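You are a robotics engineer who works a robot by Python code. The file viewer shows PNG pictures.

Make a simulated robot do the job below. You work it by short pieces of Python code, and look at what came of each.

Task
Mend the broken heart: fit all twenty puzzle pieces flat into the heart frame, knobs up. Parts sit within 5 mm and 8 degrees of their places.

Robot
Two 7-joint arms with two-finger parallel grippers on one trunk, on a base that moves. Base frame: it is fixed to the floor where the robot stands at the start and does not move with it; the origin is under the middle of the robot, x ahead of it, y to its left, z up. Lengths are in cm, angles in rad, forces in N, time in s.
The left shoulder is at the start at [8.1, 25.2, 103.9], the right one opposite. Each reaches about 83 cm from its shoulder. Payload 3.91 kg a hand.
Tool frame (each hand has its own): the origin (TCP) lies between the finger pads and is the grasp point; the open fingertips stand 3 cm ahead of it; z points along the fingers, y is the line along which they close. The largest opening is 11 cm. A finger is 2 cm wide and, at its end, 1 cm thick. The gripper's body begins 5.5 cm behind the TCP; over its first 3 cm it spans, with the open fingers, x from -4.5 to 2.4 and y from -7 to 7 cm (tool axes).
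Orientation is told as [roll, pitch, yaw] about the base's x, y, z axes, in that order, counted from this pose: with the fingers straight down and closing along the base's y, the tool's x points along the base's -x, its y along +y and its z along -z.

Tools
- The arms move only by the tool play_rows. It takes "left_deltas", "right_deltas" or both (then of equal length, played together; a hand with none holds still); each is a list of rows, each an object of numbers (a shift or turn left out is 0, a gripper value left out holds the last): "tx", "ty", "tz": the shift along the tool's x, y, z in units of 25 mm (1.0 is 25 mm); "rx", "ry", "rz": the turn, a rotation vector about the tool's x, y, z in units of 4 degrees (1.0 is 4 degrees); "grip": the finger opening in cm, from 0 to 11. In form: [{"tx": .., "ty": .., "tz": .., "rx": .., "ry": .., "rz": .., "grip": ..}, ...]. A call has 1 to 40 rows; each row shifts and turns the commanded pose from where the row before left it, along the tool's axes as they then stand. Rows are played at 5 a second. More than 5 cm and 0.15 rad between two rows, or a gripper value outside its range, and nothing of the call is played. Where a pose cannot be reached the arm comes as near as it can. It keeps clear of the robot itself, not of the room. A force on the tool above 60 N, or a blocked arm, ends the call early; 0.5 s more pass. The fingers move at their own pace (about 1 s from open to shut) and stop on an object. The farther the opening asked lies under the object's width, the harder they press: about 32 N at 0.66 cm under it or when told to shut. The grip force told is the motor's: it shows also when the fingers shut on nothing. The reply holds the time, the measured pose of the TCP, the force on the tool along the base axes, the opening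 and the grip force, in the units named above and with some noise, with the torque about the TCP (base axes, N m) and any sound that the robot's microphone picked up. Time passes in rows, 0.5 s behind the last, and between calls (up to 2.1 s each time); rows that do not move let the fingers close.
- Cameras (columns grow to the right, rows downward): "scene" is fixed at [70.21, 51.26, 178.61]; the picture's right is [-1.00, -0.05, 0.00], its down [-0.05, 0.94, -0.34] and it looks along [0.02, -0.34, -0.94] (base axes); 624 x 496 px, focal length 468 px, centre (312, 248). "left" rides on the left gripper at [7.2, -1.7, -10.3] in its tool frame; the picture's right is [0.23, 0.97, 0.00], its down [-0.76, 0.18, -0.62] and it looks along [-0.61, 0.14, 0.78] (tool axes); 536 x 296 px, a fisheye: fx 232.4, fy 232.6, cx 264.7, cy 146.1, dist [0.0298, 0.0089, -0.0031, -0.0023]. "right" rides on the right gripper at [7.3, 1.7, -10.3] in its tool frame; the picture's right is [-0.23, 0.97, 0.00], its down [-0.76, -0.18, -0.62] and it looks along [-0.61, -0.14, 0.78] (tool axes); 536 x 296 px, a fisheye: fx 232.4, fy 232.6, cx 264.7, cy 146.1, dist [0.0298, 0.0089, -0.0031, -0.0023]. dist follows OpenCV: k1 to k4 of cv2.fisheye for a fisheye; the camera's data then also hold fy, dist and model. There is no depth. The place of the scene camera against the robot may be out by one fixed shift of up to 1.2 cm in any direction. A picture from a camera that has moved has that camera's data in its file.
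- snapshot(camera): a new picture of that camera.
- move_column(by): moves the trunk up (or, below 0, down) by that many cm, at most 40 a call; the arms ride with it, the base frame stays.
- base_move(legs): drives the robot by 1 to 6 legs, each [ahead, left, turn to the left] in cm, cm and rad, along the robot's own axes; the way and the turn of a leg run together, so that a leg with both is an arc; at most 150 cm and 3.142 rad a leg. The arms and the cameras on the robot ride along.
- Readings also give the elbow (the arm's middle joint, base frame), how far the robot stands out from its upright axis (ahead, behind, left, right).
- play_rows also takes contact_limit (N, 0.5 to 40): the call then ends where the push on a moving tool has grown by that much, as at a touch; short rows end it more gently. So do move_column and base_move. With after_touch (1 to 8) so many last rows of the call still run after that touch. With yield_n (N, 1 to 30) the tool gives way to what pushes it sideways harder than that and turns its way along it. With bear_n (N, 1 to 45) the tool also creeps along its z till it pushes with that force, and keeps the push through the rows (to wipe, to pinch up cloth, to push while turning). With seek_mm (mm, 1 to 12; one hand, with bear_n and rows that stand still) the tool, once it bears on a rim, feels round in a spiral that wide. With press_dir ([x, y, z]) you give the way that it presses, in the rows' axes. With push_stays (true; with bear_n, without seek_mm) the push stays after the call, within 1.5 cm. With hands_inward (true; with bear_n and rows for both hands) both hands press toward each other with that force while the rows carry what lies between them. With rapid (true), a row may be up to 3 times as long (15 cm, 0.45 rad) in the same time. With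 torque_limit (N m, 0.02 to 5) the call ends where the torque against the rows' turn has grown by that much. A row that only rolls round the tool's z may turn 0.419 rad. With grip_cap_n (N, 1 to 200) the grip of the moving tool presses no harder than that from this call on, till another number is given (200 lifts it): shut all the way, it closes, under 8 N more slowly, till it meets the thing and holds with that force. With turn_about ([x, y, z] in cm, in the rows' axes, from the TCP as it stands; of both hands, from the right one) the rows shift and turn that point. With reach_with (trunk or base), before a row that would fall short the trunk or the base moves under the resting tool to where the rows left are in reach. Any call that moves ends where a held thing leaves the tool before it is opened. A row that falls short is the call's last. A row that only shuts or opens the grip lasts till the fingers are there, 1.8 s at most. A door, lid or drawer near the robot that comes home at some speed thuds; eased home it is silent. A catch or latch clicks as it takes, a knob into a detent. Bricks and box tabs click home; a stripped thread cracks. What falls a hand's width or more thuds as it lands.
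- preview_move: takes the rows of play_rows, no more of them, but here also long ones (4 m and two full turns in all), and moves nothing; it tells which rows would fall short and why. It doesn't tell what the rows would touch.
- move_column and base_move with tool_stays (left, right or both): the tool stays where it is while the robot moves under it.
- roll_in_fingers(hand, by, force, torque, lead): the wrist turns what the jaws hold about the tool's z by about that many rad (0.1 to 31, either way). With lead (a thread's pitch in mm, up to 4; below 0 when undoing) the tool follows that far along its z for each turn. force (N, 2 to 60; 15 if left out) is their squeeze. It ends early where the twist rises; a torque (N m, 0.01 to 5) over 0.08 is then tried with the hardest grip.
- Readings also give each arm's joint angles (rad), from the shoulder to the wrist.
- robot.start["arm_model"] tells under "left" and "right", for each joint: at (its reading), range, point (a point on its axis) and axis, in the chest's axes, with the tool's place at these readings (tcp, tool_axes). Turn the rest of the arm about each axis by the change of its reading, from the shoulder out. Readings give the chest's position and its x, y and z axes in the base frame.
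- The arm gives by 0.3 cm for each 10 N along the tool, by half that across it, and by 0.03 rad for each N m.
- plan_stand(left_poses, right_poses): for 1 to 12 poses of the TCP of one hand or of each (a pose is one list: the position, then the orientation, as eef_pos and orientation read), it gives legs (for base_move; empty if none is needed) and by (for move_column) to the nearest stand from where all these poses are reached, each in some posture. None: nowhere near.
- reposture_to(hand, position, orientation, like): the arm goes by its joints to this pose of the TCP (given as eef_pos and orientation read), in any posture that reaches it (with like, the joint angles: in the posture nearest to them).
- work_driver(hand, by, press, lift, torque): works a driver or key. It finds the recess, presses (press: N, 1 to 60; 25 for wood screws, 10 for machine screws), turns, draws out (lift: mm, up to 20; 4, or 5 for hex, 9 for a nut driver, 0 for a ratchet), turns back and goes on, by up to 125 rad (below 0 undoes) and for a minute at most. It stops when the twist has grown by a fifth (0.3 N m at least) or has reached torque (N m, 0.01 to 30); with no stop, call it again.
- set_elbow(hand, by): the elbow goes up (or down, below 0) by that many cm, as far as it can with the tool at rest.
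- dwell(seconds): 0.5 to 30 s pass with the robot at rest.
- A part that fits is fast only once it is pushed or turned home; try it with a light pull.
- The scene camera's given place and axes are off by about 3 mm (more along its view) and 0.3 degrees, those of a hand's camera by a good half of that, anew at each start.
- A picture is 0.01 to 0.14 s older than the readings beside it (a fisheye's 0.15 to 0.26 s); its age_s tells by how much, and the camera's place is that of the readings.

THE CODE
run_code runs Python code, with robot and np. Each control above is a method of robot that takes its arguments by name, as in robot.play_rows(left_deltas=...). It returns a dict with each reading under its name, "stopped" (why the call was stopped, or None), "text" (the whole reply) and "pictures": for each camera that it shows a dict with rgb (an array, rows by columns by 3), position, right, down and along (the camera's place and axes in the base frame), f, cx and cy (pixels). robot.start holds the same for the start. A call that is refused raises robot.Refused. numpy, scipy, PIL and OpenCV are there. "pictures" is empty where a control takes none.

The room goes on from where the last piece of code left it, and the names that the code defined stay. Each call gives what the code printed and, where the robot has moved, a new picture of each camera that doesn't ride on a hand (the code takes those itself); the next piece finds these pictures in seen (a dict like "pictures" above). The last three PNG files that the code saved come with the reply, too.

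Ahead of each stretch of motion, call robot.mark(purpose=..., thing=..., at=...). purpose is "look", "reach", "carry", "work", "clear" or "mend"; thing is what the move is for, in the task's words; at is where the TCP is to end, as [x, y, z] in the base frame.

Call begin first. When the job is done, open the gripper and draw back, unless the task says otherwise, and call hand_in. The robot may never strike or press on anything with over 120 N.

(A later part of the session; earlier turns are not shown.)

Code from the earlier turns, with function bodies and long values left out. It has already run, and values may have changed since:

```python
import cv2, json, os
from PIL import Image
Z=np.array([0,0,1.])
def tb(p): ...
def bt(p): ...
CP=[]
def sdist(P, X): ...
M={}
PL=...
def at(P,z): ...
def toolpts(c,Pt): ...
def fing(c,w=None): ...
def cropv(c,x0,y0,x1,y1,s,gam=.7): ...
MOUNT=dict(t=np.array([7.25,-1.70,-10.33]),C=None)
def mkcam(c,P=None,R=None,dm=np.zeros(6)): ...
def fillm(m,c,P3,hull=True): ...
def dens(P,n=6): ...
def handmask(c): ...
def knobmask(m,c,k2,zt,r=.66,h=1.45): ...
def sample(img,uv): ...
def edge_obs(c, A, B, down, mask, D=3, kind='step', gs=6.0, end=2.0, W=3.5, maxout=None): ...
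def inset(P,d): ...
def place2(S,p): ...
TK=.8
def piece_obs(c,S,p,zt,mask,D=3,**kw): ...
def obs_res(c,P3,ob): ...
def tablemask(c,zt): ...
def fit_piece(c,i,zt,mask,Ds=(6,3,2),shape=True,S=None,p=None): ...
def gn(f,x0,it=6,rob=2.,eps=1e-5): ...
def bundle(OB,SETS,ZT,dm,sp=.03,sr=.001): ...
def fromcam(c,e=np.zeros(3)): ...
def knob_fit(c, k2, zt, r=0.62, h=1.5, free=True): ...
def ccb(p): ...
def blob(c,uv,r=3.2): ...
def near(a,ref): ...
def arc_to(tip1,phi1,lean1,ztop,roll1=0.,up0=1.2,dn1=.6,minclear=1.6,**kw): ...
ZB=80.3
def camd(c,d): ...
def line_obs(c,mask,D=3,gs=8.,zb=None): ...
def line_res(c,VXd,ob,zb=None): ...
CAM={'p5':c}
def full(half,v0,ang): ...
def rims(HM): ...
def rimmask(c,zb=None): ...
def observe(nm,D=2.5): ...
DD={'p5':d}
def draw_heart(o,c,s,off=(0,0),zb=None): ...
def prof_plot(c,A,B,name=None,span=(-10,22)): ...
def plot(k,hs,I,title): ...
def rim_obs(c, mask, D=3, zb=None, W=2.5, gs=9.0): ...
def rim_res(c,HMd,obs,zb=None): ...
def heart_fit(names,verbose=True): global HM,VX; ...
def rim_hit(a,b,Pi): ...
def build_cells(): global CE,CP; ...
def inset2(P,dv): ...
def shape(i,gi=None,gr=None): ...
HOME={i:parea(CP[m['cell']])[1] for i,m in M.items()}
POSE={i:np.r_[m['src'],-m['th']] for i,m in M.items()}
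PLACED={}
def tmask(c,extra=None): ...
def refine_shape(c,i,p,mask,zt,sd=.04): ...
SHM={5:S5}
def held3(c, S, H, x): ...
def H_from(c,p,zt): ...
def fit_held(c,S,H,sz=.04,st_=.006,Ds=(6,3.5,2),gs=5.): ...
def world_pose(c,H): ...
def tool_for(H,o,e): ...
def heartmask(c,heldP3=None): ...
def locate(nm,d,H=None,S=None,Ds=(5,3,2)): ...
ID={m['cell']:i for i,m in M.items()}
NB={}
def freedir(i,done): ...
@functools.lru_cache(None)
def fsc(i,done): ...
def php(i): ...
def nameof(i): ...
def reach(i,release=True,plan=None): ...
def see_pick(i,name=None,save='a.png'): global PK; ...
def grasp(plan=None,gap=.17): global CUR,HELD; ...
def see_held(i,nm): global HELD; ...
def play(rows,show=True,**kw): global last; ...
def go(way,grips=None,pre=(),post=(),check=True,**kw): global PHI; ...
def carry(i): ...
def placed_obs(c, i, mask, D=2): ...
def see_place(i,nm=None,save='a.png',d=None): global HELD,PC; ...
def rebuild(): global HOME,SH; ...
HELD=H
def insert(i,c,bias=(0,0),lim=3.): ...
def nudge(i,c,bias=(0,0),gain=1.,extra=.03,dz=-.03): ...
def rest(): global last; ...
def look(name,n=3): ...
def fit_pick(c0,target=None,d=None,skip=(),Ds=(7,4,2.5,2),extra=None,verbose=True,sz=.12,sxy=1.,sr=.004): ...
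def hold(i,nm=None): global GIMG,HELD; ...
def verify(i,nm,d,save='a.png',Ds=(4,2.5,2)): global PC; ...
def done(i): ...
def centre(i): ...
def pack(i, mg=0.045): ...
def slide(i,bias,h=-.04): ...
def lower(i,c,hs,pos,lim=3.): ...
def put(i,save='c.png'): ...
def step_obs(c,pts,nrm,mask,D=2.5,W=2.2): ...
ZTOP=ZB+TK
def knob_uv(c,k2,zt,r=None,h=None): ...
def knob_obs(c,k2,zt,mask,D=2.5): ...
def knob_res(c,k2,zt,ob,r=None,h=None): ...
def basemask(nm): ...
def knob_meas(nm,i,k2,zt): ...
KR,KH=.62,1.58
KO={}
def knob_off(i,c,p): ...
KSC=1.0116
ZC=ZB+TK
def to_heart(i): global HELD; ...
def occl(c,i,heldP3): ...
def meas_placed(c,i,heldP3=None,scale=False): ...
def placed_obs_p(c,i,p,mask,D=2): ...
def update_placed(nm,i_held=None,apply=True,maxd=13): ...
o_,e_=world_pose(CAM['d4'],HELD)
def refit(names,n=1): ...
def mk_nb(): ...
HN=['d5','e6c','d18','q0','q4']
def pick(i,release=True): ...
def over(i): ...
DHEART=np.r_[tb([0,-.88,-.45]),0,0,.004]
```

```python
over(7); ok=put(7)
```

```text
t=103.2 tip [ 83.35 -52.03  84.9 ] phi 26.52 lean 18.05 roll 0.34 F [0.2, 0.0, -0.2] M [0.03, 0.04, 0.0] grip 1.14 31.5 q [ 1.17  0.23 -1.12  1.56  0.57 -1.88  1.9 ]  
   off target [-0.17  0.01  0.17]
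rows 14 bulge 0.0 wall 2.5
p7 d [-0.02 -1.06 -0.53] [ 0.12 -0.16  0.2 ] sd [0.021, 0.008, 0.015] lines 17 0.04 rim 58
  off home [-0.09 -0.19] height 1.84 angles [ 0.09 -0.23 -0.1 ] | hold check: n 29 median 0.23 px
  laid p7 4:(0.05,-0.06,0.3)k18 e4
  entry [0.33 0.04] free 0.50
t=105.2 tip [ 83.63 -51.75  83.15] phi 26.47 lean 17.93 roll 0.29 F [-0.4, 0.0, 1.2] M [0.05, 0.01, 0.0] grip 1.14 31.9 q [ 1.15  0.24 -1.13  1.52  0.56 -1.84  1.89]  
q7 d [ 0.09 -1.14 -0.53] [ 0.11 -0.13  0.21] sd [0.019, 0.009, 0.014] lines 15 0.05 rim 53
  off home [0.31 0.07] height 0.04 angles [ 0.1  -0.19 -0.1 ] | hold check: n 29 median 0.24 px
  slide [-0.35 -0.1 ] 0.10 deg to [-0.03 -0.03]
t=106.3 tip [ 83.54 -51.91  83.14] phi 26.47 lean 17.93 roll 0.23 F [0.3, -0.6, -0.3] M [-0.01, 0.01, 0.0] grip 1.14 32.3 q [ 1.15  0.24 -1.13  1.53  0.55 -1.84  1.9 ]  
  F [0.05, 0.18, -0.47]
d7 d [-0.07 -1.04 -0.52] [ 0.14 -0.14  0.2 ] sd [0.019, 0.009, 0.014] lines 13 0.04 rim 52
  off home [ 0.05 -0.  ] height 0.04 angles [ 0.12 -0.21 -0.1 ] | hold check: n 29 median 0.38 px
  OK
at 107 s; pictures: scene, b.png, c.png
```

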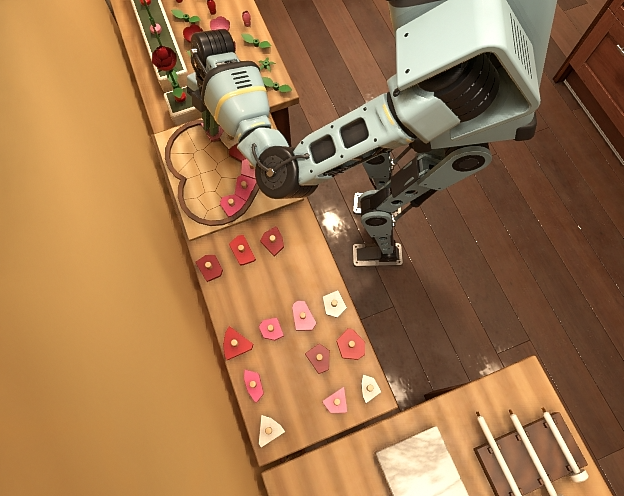

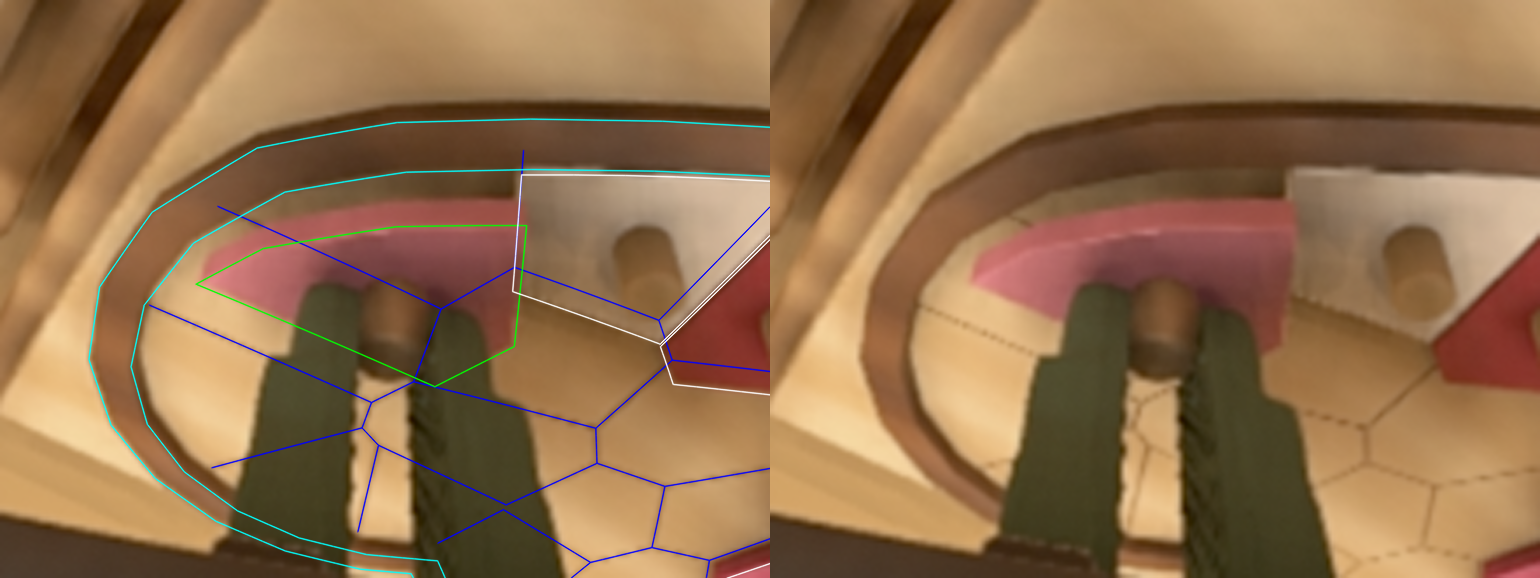

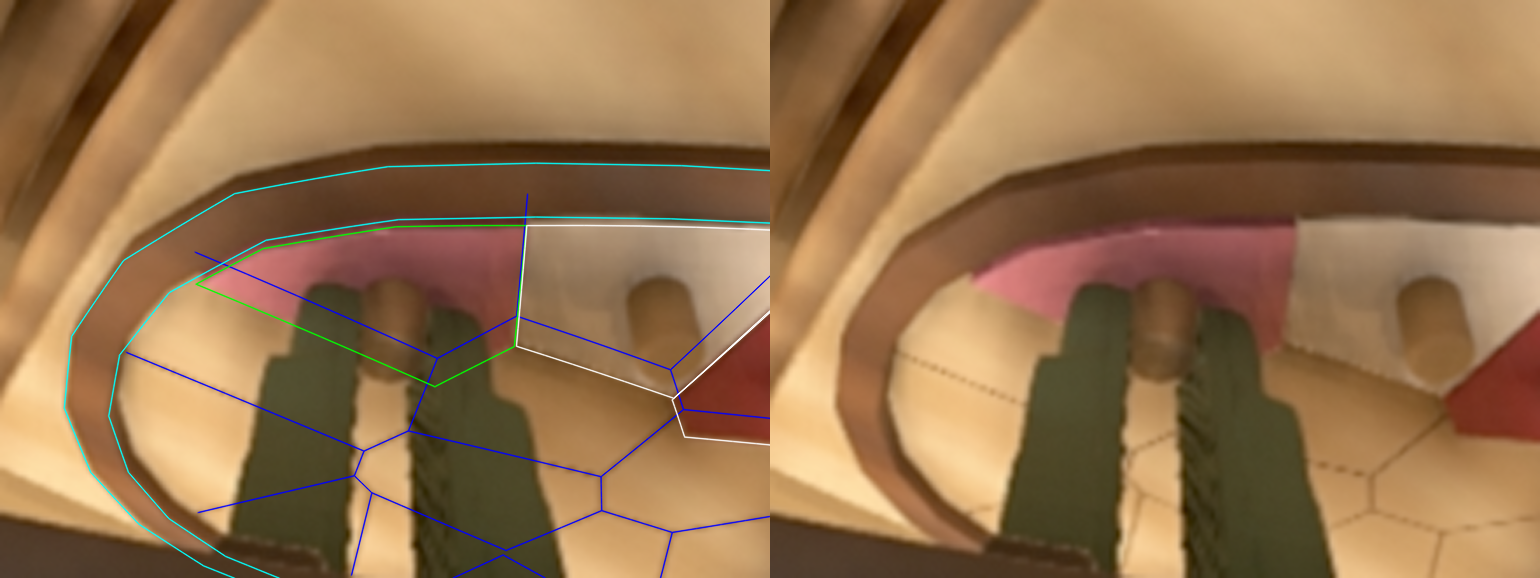

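```python
done(7); PL[2]=(92,0)
pick(2); over(2); ok=put(2)
```

```text
t=110.5 tip [ 86.76 -21.11  84.35] phi 91.90 lean 0.17 roll -0.17 F [-0.1, 0.9, 1.0] M [0.02, 0.01, 0.03] grip 2.58 0.0 q [ 0.93  1.17 -0.91  1.9   1.18 -1.46  2.67]  
   off target [ 0.08 -0.05 -0.12]
rows 13 bulge 0.0 wall 5.5
  cam d [ 0.08 -0.47 -0.11] [ 0.06 -0.1   0.26] sd z 0.042 1:n19 g0.077 r0.09|2:n24 g0.072 r0.09|3:n31 g0.087 r0.17
target 2 n 24 rms 0.05 dp [-0.    0.01] -0.14 max dshape 0.020 tip [ 86.86 -21.58  84.26]
  knob offset [-0.01  0.02]
t=112.6 tip [ 86.42 -20.97  81.85] phi 91.90 lean -0.06 roll 0.52 F [-0.3, 1.2, 0.3] M [0.04, 0.01, -0.01] grip 1.13 31.4 q [ 0.89  1.14 -0.92  1.86  1.15 -1.42  2.66]  
mean F [0.07, -0.05, 0.15]
  cam d [ 0.08 -0.67 -0.19] [ 0.05 -0.13  0.27] sd z 0.035 1:n23 g0.077 r0.12|3:n32 g0.085 r0.24
  held [-0.13  0.01  3.69] planned [0.   0.   3.56] change [ 0.18 -0.01  0.02] [-0.6   0.01  0.01] n 24 rms 0.11
t=118.4 tip [ 87.25 -52.04  84.54] phi -86.06 lean -0.17 roll 0.40 F [-0.1, 0.2, -0.5] M [0.03, -0.01, 0.01] grip 1.13 32.6 q [ 1.43  0.35 -1.34  1.34  1.14 -1.54 -0.13]  
   off target [ 0.15 -0.15 -0.17]
rows 27 bulge 0.0 wall 4.8
p2 d [ 0.1  -0.8  -0.39] [-0.24 -0.15  0.25] sd [0.008, 0.008, 0.013] lines 31 0.07 rim 47
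  off home [0.31 0.02] height 1.61 angles [-0.16 -0.04  0.29] | hold check: n 25 median 0.23 px
  laid p2 4:(-0.01,-0.11,-0.5)k20 e8 7:(0.05,-0.03,0.2)k18 e5
  entry [0.16 0.2 ] free 0.64
t=120.6 tip [ 87.02 -51.65  82.99] phi -86.41 lean -0.23 roll 0.46 F [0.6, -0.9, -0.2] M [-0.04, 0.0, -0.03] grip 1.13 31.4 q [ 1.42  0.36 -1.37  1.33  1.14 -1.5  -0.14]  
q2 d [ 0.22 -0.81 -0.41] [-0.32 -0.13  0.34] sd [0.013, 0.006, 0.013] lines 27 0.06 rim 52
  off home [0.18 0.37] height 0.04 angles [-0.17 -0.05 -0.08] | hold check: n 25 median 0.20 px
  slide [-0.2  -0.41] 0.08 deg to [-0.02 -0.04]
t=121.7 tip [ 86.7  -52.15  82.95] phi -86.41 lean -0.23 roll 0.46 F [-0.3, 0.9, 0.8] M [0.03, -0.04, 0.0] grip 1.13 32.3 q [ 1.42  0.35 -1.37  1.32  1.14 -1.51 -0.13]  
  F [0.22, -0.15, -0.17]
d2 d [ 0.28 -0.81 -0.35] [-0.32 -0.16  0.32] sd [0.012, 0.005, 0.013] lines 29 0.05 rim 51
  off home [-0.09 -0.13] height 0.02 angles [-0.18 -0.08 -0.1 ] | hold check: n 23 median 0.48 px
  CHECK
at 122 s; pictures: scene, a.png, b.png, c.png
```

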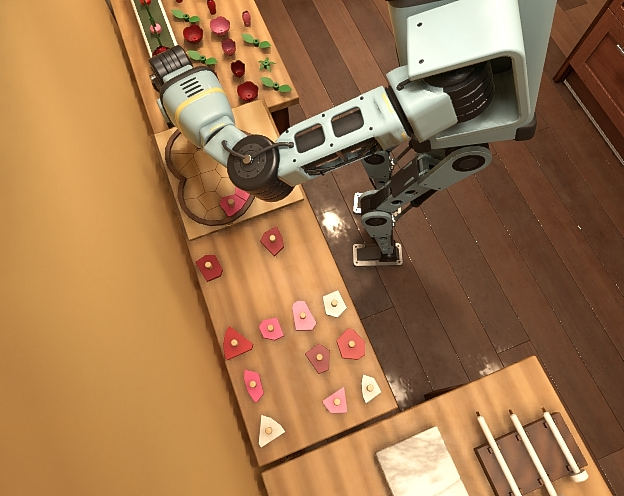

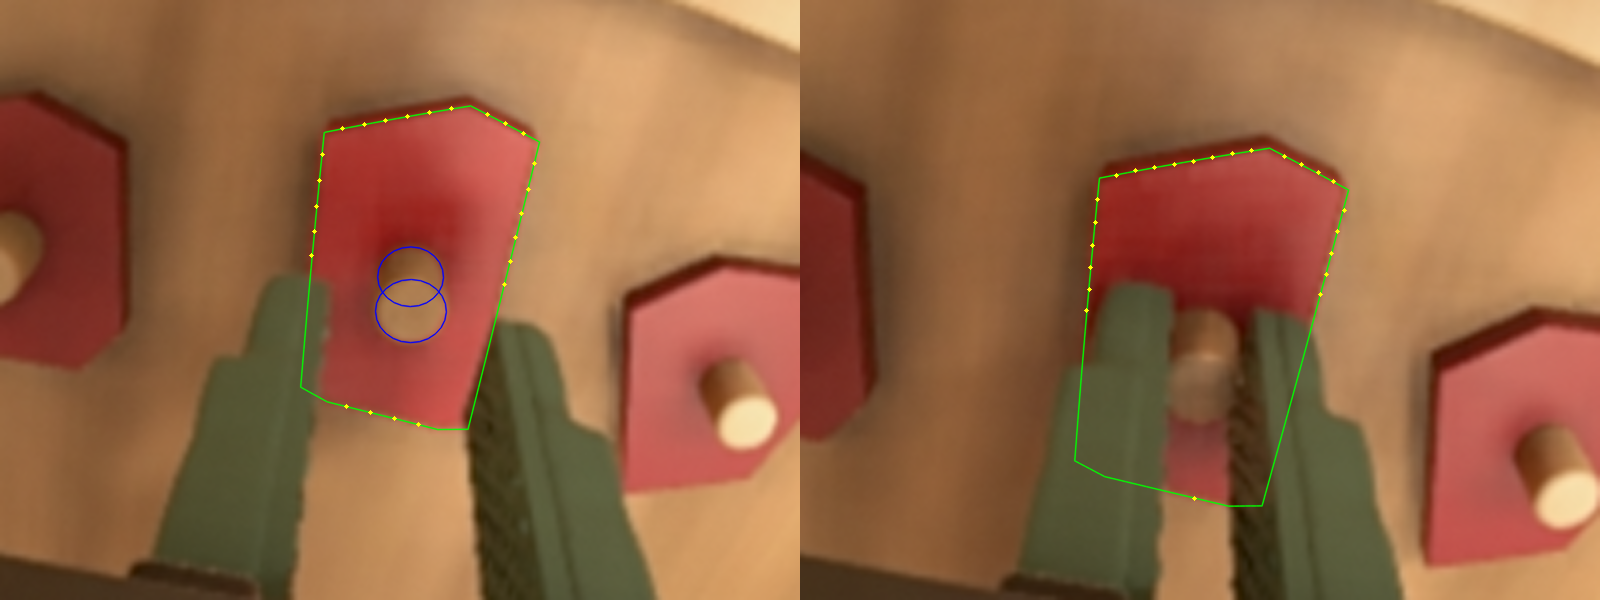

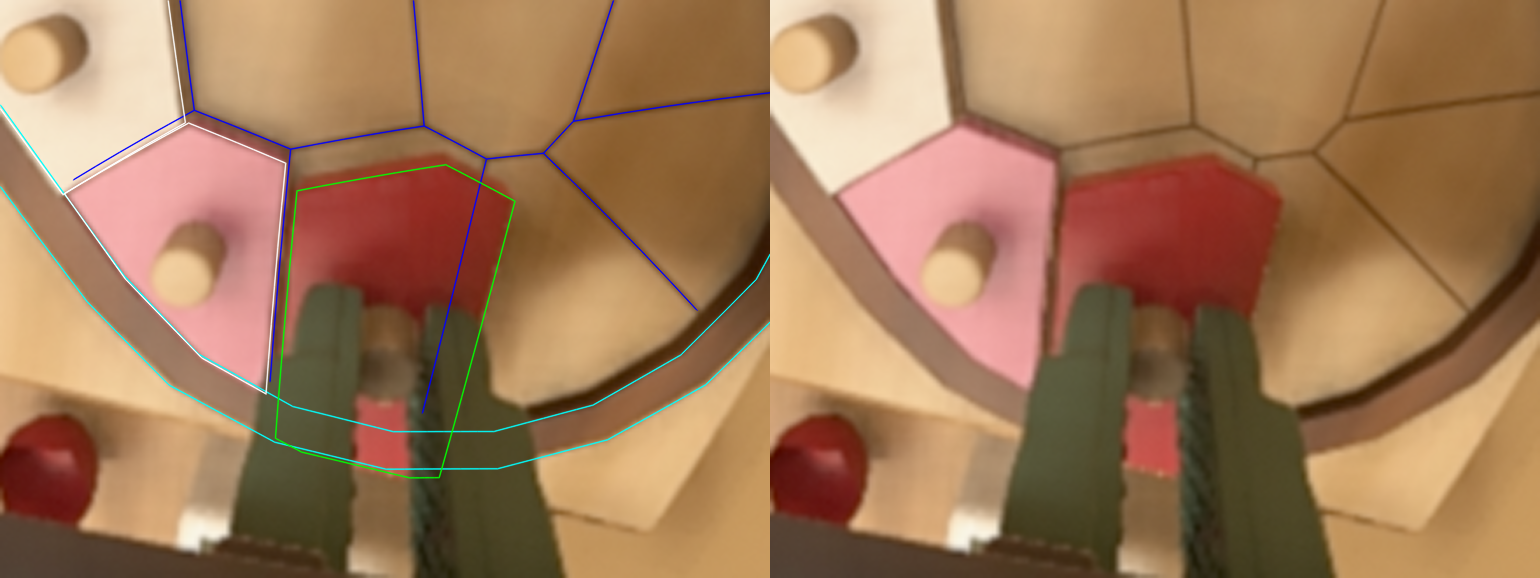

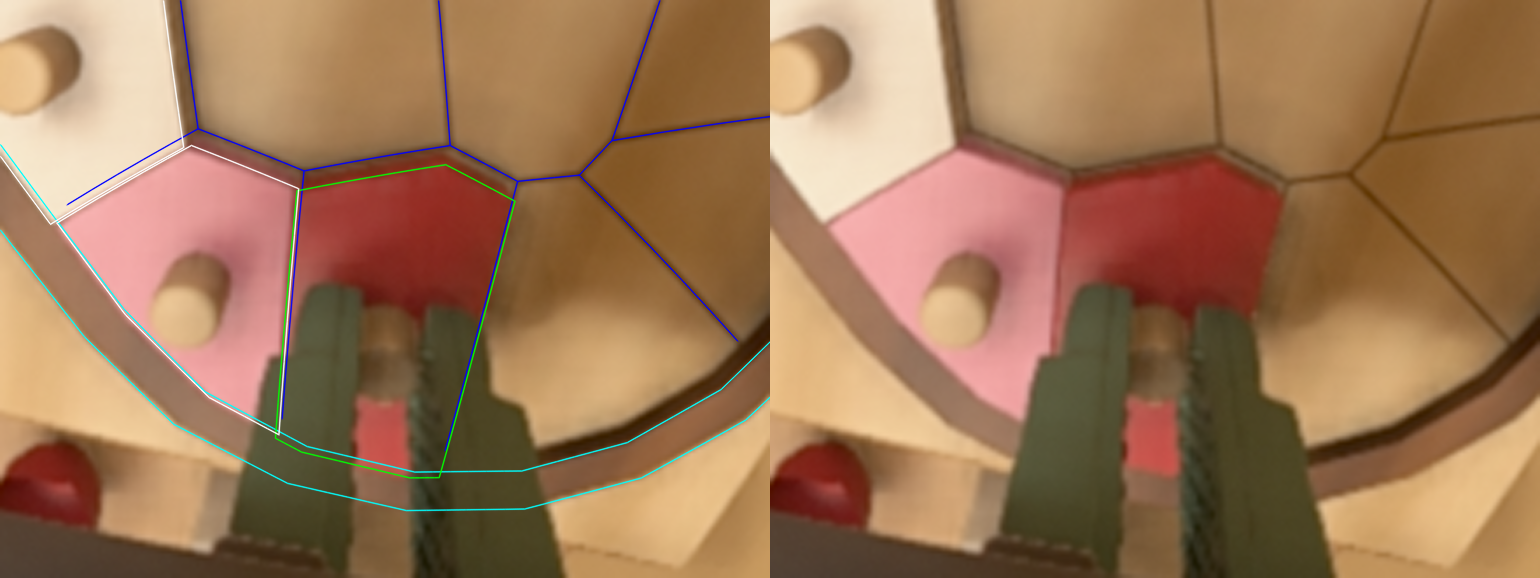

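```python
done(2)
pick(16); over(16); ok=put(16)
```

```text
t=127.4 tip [72.7  16.34 84.67] phi -80.16 lean 0.06 roll -0.06 F [0.3, 0.0, 0.0] M [-0.06, 0.0, 0.02] grip 2.62 0.1 q [ 1.15  2.02 -1.75  1.75  1.81 -0.71 -1.39]  
   off target [0.34 0.03 0.2 ]
rows 21 bulge 0.0 wall 5.5
  cam d [-0.05 -0.35 -0.18] [ 0.01 -0.07  0.12] sd z 0.080 16:n18 g0.061 r0.17|17:n12 g0.079 r0.17
target 16 n 18 rms 0.11 dp [0.05 0.01] 0.08 max dshape 0.053 tip [72.66 15.98 84.5 ]
  knob offset [ 0.02 -0.02]
t=129.5 tip [72.3  16.29 81.57] phi -79.88 lean -0.06 roll -0.06 F [0.2, 1.2, 0.3] M [0.0, 0.03, 0.01] grip 1.17 32.4 q [ 1.14  1.96 -1.82  1.71  1.81 -0.62 -1.38]  
mean F [-0.13, -0.31, -0.07]
  cam d [-0.01 -0.34 -0.2 ] [ 0.08 -0.08  0.12] sd z 0.050 17:n18 g0.057 r0.32
  held [-0.1   0.04  3.44] planned [0.   0.   3.56] change [-0.01 -0.05 -0.02] [ 0.09 -0.02 -0.02] n 15 rms 0.15
t=133.2 tip [ 89.11 -31.09  84.47] phi 9.39 lean -0.11 roll 0.06 F [0.7, -0.3, 0.6] M [0.0, -0.02, -0.02] grip 1.17 31.9 q [ 1.28  0.92 -1.23  1.73  1.21 -1.48  1.35]  
   off target [-0.25  0.02  0.02]
rows 16 bulge 0.0 wall 3.4
p16 d [ 0.17 -0.73 -0.44] [ 0.12 -0.16  0.26] sd [0.008, 0.007, 0.016] lines 59 0.08 rim 48
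  off home [-0.07  0.08] height 1.72 angles [-0.05 -0.07 -0.23] | hold check: n 16 median 0.14 px
  laid p16 14:(-0.07,0.06,0.0)k18 e21
  entry [ 0.21 -0.37] free 0.34
t=135.2 tip [ 89.58 -31.57  82.97] phi 9.79 lean -0.17 roll -0.06 F [-0.5, -0.6, -0.5] M [0.02, -0.01, 0.0] grip 1.17 32.1 q [ 1.26  0.89 -1.24  1.69  1.18 -1.46  1.35]  
q16 d [-0.03 -0.81 -0.52] [ 0.16 -0.12  0.26] sd [0.007, 0.005, 0.013] lines 61 0.08 rim 47
  off home [ 0.25 -0.48] height 0.17 angles [-0.04 -0.12  0.29] | hold check: n 16 median 0.10 px
  slide [-0.28  0.53] -0.29 deg to [-0.03  0.05]
t=136.6 tip [ 89.12 -31.24  82.72] phi 9.45 lean -0.29 roll 0.17 F [0.9, -0.2, 0.8] M [0.02, -0.03, 0.01] grip 1.17 32.6 q [ 1.25  0.91 -1.24  1.7   1.18 -1.45  1.35]  
  F [0.05, 0.31, 0.48]
d16 d [ 0.06 -0.75 -0.41] [ 0.05 -0.12  0.23] sd [0.007, 0.005, 0.012] lines 66 0.08 rim 44
  off home [-0.13 -0.1 ] height 0.01 angles [ 0.04 -0.15 -0.2 ] | hold check: n 16 median 0.62 px
  CHECK
at 137 s; pictures: scene, a.png, b.png, c.png
```

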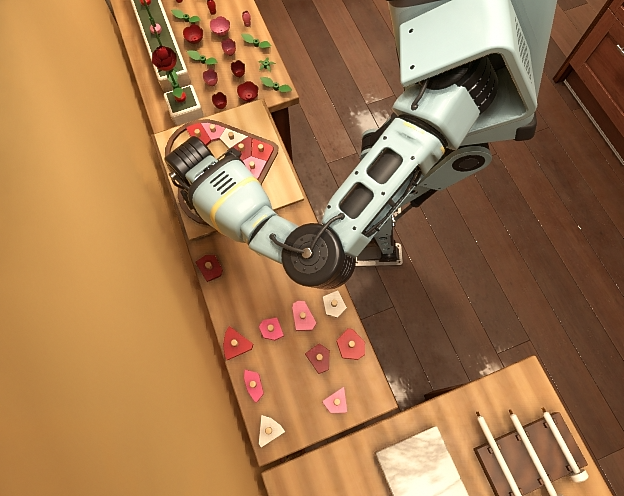

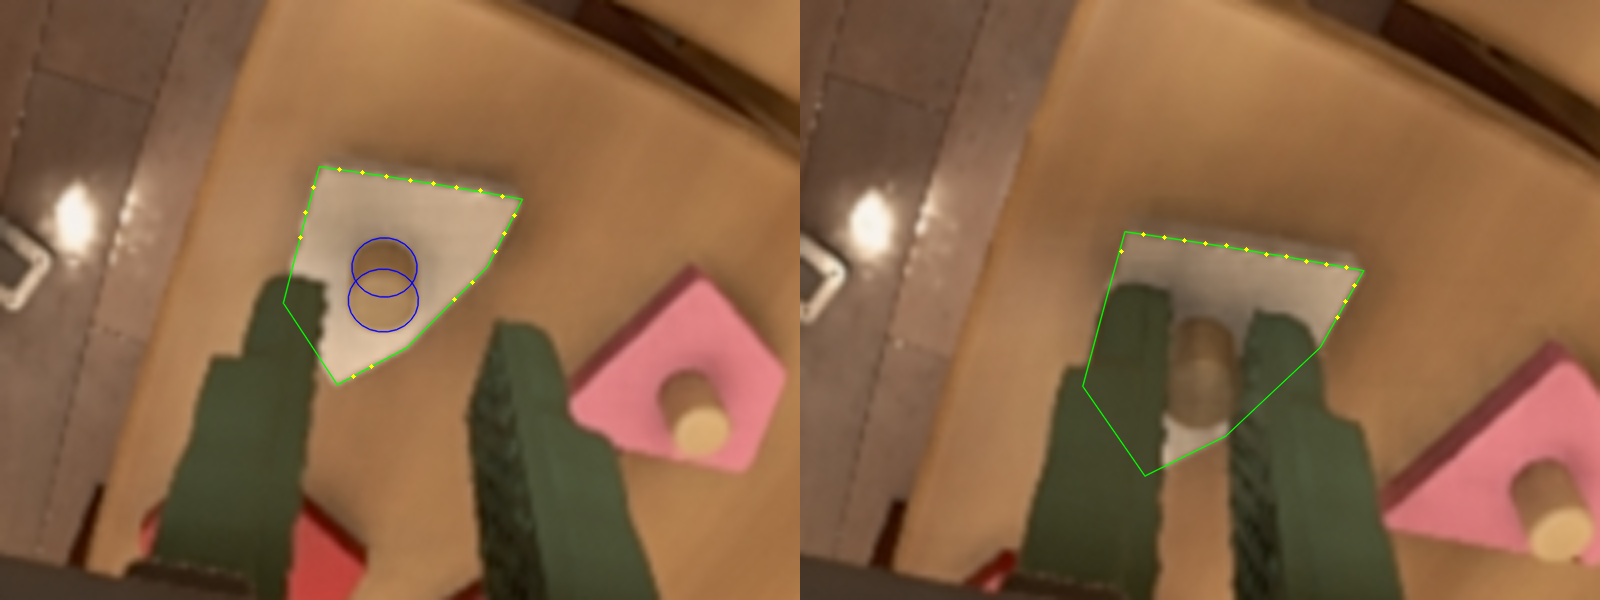

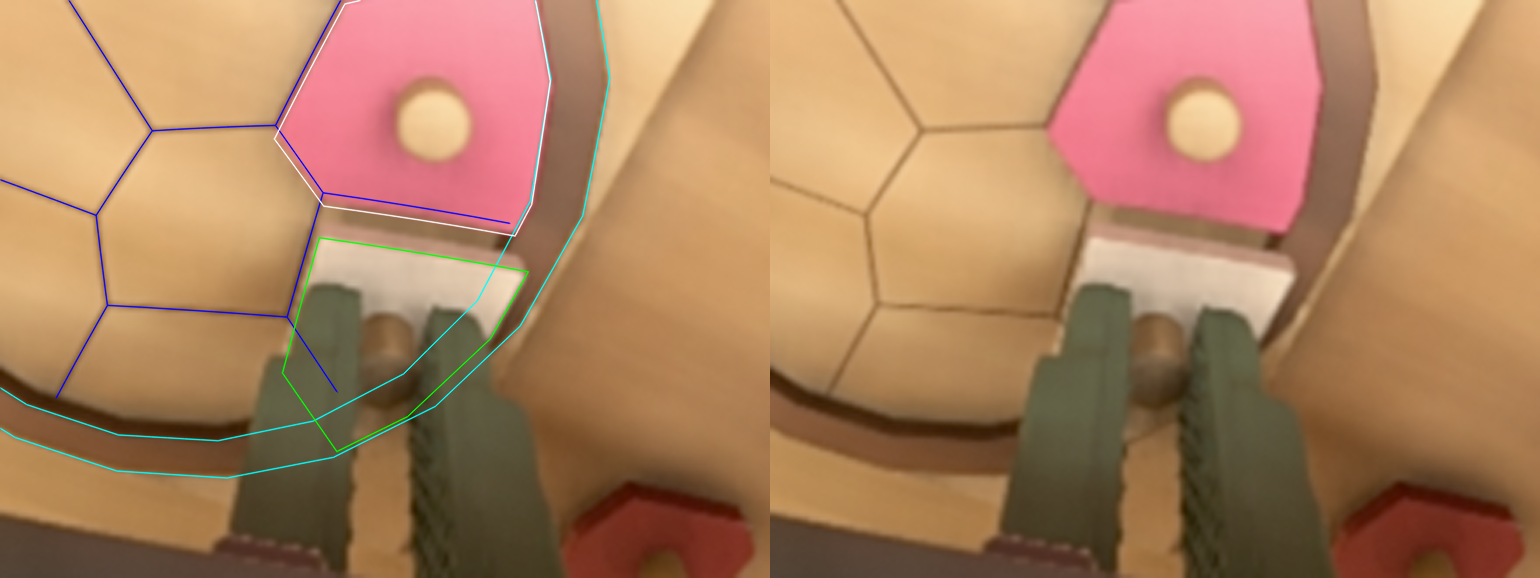

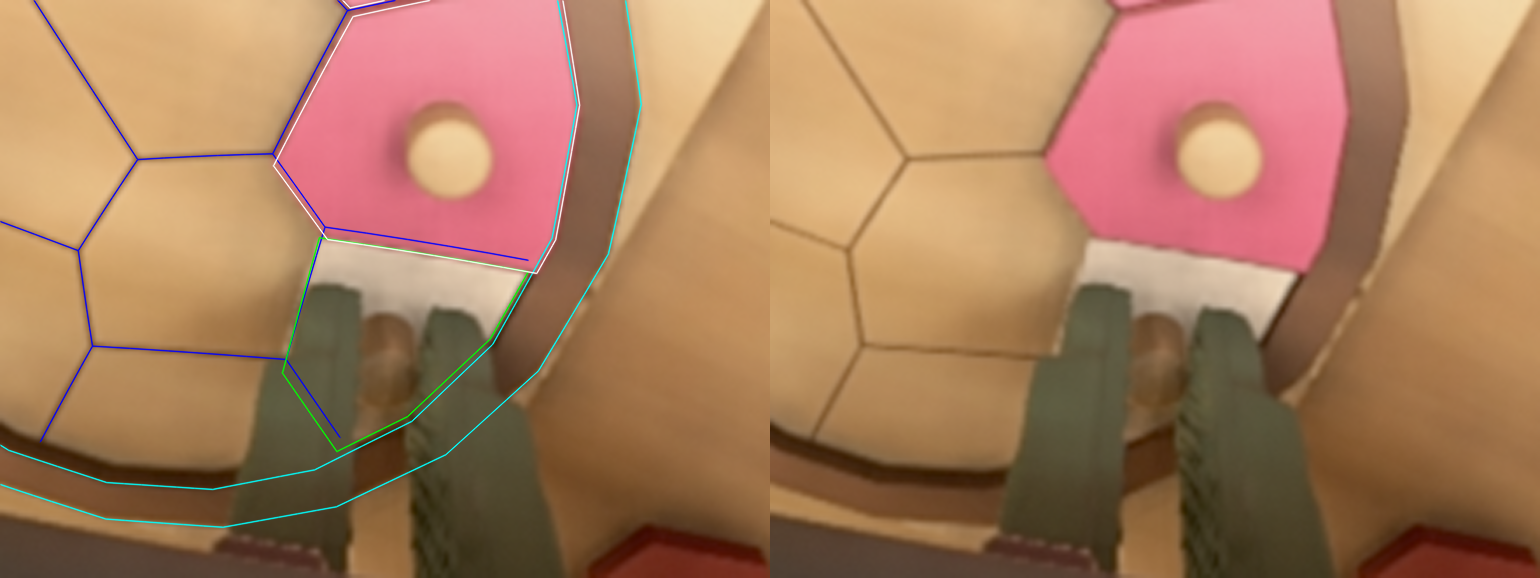

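```python
slide(16,np.array([-.08,.05])); _=verify(16,'e16',DD['d16'],save=None,Ds=(3,2))
assert abs(PC['o'][2]-ZC)<.12 and np.linalg.norm(PC['o'][:2]-HOME[16])<.2
done(16)
HN=['d5','e6c','d18','q0','q4','q2','q16']; refit(HN,2)
pick(15); over(15)
```

```text
slide [0.05 0.15] 0.20 deg to [-0.08  0.05]
t=137.5 tip [ 89.15 -31.04  82.76] phi 9.33 lean -0.17 roll -0.00 F [0.2, -0.3, 3.8] M [0.02, 0.01, -0.02] grip 1.17 32.1 q [ 1.25  0.91 -1.24  1.7   1.18 -1.45  1.34]  
  F [0.47, -1.03, 2.42]
e16 d [ 0.07 -0.87 -0.45] [ 0.08 -0.16  0.22] sd [0.007, 0.005, 0.013] lines 64 0.08 rim 45
  off home [-0.08  0.01] height 0.01 angles [-0.07 -0.11 -0.21] | hold check: n 16 median 0.72 px
v0 -43.154 ang 0.05 w 1.140 h 0.705 scene rms 0.08 0.17 40 38
d5 d [ 0.01 -0.81 -0.55] [-0.17 -0.17  0.21] lines 68 0.04 rim 81 0.36
e6c d [-0.06 -1.06 -0.45] [ 0.05 -0.    0.25] lines 61 0.04 rim 68 0.39
d18 d [ 0.01 -0.7  -0.5 ] [-0.28 -0.16  0.07] lines 59 0.04 rim 78 0.50
q0 d [ 0.04 -0.88 -0.39] [ 0.13 -0.02  0.23] lines 58 0.05 rim 44 0.10
q4 d [ 0.01 -0.75 -0.52] [-0.16 -0.18  0.21] lines 79 0.05 rim 39 0.11
q2 d [ 0.22 -0.81 -0.41] [-0.28 -0.01  0.26] lines 27 0.03 rim 52 0.11
q16 d [-0.02 -0.81 -0.53] [ 0.12 -0.08  0.23] lines 61 0.04 rim 47 0.12
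v0 -43.154 ang 0.05 w 1.139 h 0.705 scene rms 0.08 0.17 40 38
home moved up to 0.013
t=141.7 tip [94.09  7.2  84.33] phi -10.20 lean 17.99 roll 0.06 F [0.3, -0.8, -0.5] M [-0.03, 0.0, -0.01] grip 2.57 0.1 q [ 0.99  1.66 -1.3   1.51  1.67 -0.65  0.09]  
   off target [ 0.31  0.11 -0.14]
rows 13 bulge 0.0 wall 2.9
  cam d [-0.22 -0.3  -0.1 ] [-0.12  0.05  0.16] sd z 0.032 10:n7 g0.074 r0.11|11:n25 g0.085 r0.13|15:n22 g0.068 r0.08|19:n21 g0.060 r0.05
target 15 n 22 rms 0.05 dp [ 0. -0.] -0.21 max dshape 0.019 tip [93.87  6.89 84.23]
  knob offset [-0.01 -0.02]
t=143.7 tip [94.05  6.92 81.75] phi -10.20 lean 17.99 roll 0.06 F [-0.3, -0.3, -0.1] M [0.0, 0.0, 0.02] grip 1.15 32.5 q [ 0.96  1.61 -1.32  1.47  1.65 -0.61  0.1 ]  
mean F [0.14, 0.04, -0.24]
  cam d [-0.17 -0.46 -0.07] [-0.15  0.05  0.17] sd z 0.027 10:n10 g0.075 r0.12|11:n27 g0.082 r0.23|19:n23 g0.054 r0.06
  held [0.62 0.01 3.53] planned [0.64 0.   3.69] change [-0.07 -0.14  0.06] [ 0.13  0.06 -0.  ] n 27 rms 0.18
t=146.9 tip [ 93.19 -34.88  84.83] phi 11.22 lean 17.93 roll -0.11 F [0.6, -0.1, 0.0] M [-0.02, -0.02, 0.01] grip 1.15 33.0 q [ 1.28  0.81 -1.26  1.75  0.84 -1.49  1.53]  
   off target [-0.06 -0.46  0.18]
rows 14 bulge 1.0 wall 2.6
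p15 d [-0.11 -0.73 -0.54] [ 0.09 -0.11  0.26] sd [0.007, 0.006, 0.01] lines 37 0.05 rim 48
  off home [-0.21 -0.38] height 1.81 angles [ 0.07 -0.18 -0.16] | hold check: n 27 median 0.54 px
  laid p15 14:(-0.08,0.06,-0.1)k17 e5 16:(-0.06,-0.01,-1.1)k20 e10
at 147 s; pictures: scene, a.png, b.png
```

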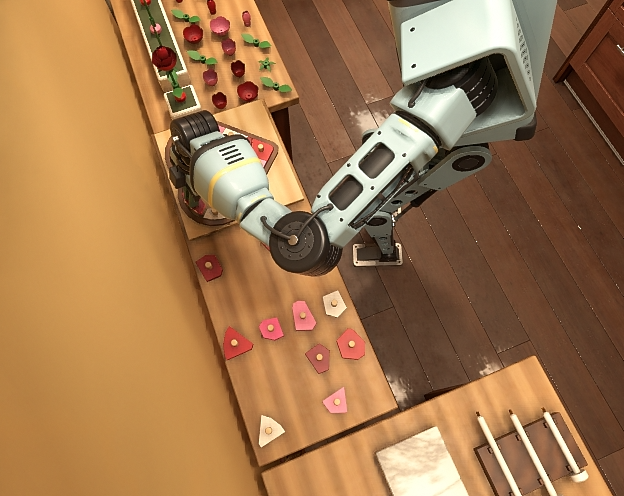

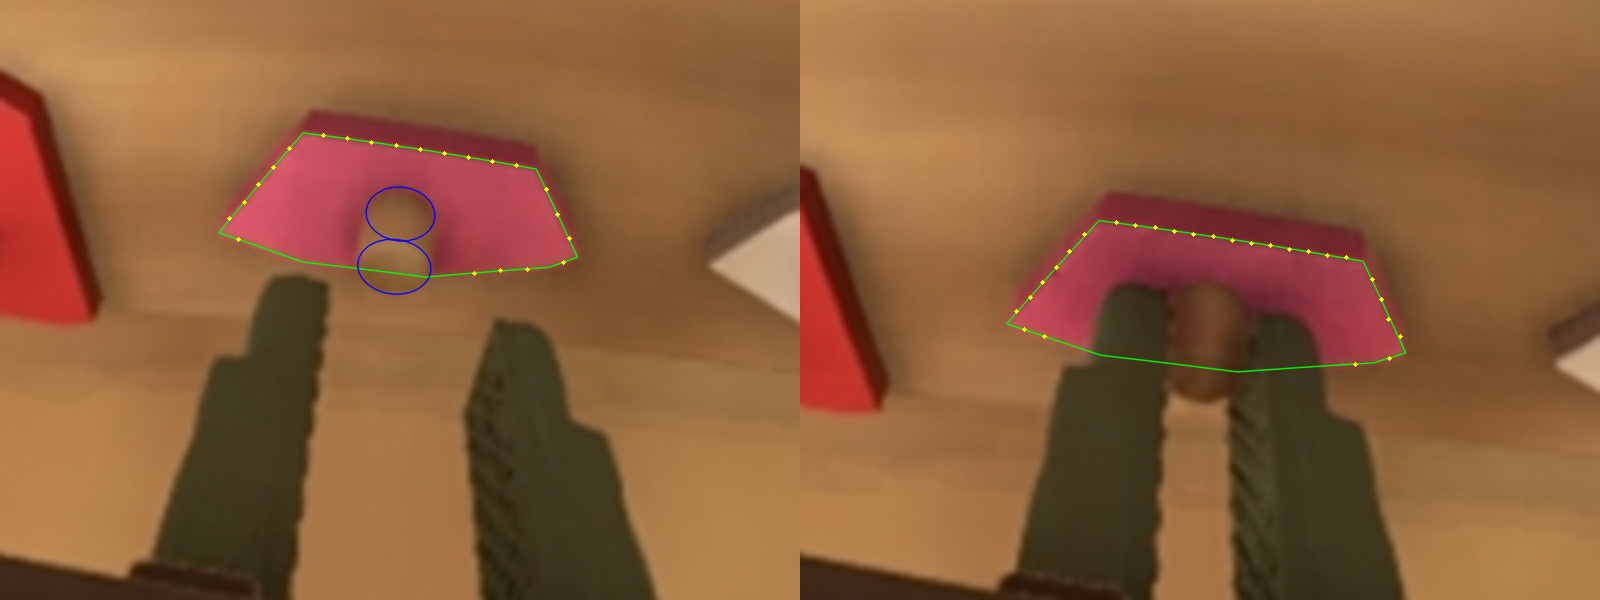

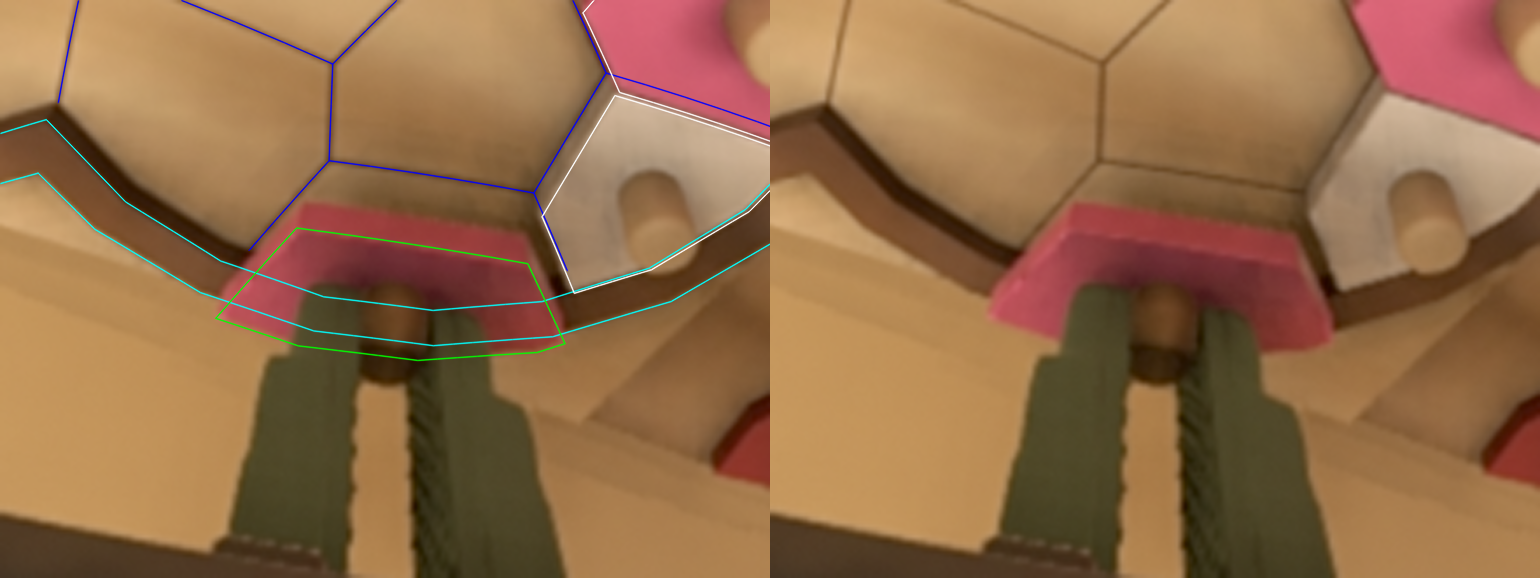

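```python
ok=put(15)
```

```text
entry [-0.17 -0.43] free 0.32
t=149.1 tip [ 93.1  -34.56  83.24] phi 11.22 lean 17.93 roll -0.11 F [-0.2, 0.6, 0.3] M [0.01, 0.02, -0.01] grip 1.15 31.9 q [ 1.25  0.8  -1.27  1.73  0.82 -1.46  1.53]  
q15 d [-0.  -0.9 -0.5] [ 0.14 -0.13  0.28] sd [0.005, 0.004, 0.009] lines 40 0.06 rim 51
  off home [-0.19 -0.24] height 0.23 angles [ 0.1  -0.21 -0.13] | hold check: n 27 median 0.40 px
  slide [0.22 0.27] 0.13 deg to [0.03 0.04]
t=150.4 tip [ 93.32 -34.41  82.96] phi 11.74 lean 17.93 roll -0.11 F [-0.8, -0.7, 3.7] M [0.02, 0.01, 0.02] grip 1.15 31.8 q [ 1.25  0.8  -1.26  1.72  0.82 -1.46  1.53]  
  F [-0.42, -0.11, 3.26]
d15 d [-0.   -0.81 -0.4 ] [ 0.13 -0.14  0.2 ] sd [0.006, 0.003, 0.009] lines 38 0.05 rim 52
  off home [ 0.03 -0.01] height 0.06 angles [ 0.17 -0.32  0.38] | hold check: n 25 median 0.35 px
  OK
at 151 s; pictures: scene, c.png
```

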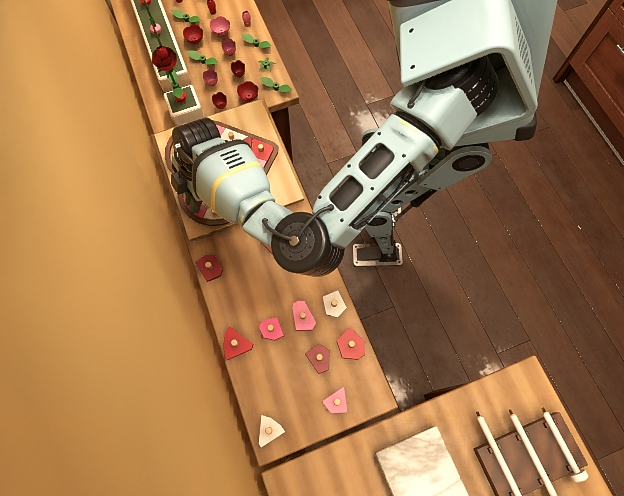

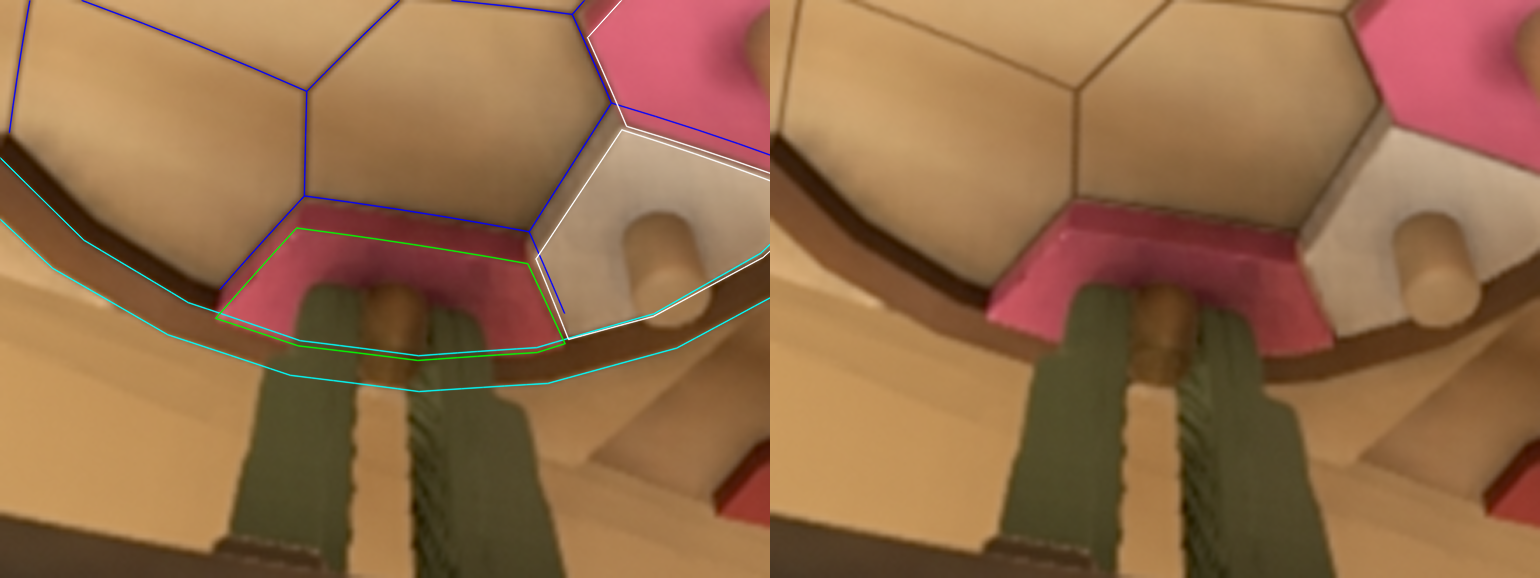

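```python
done(15); PL[3]=(-3,20); PL[11]=(3,20)
pick(3); over(3); ok=put(3)
```

```text
t=153.6 tip [ 94.63 -19.81  84.3 ] phi -2.76 lean 19.82 roll -0.17 F [1.0, -1.1, 0.5] M [0.0, 0.0, -0.01] grip 2.67 0.1 q [ 1.16  1.24 -1.24  1.86  0.94 -1.13  1.11]  
   off target [ 0.08  0.11 -0.17]
rows 8 bulge 1.0 wall 2.6
  cam d [-0.11 -0.49 -0.24] [-0.09 -0.09 -0.02] sd z 0.047 3:n22 g0.088 r0.14|11:n18 g0.072 r0.06
target 3 n 22 rms 0.11 dp [ 0.02 -0.01] -0.45 max dshape 0.035 tip [ 94.53 -20.3   84.06]
  knob offset [0.06 0.03]
t=155.6 tip [ 94.79 -20.05  82.09] phi -3.56 lean 20.00 roll 0.29 F [-0.1, -1.1, 0.5] M [0.03, 0.02, -0.01] grip 1.15 32.3 q [ 1.13  1.2  -1.25  1.82  0.89 -1.1   1.12]  
mean F [0.03, -0.09, -0.19]
  cam d [-0.14 -0.45 -0.24] [-0.11 -0.08 -0.  ] sd z 0.041 11:n17 g0.075 r0.10
  held [ 0.6  -0.01  3.77] planned [0.67 0.   3.69] change [ 0.02 -0.08  0.02] [ 0.17 -0.1  -0.02] n 28 rms 0.42
Traceback (most recent call last):
  File "code66", line 3, in <module>
    pick(3); over(3); ok=put(3)
    ~~~~^^^
  File "code59", line 24, in pick
    assert 1.0<r['left_grip_width']<1.35 and n>=10 and rms<.35 and np.abs(x[:2]).max()<.25,'grasp'
           ^^^^^^^^^^^^^^^^^^^^^^^^^^^^^^^^^^^^^^^^^^^^^^^^^^^^^^^^^^^^^^^^^^^^^^^^^^^^^^^
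AssertionError: grasp
at 156 s; pictures: scene, a.png
```

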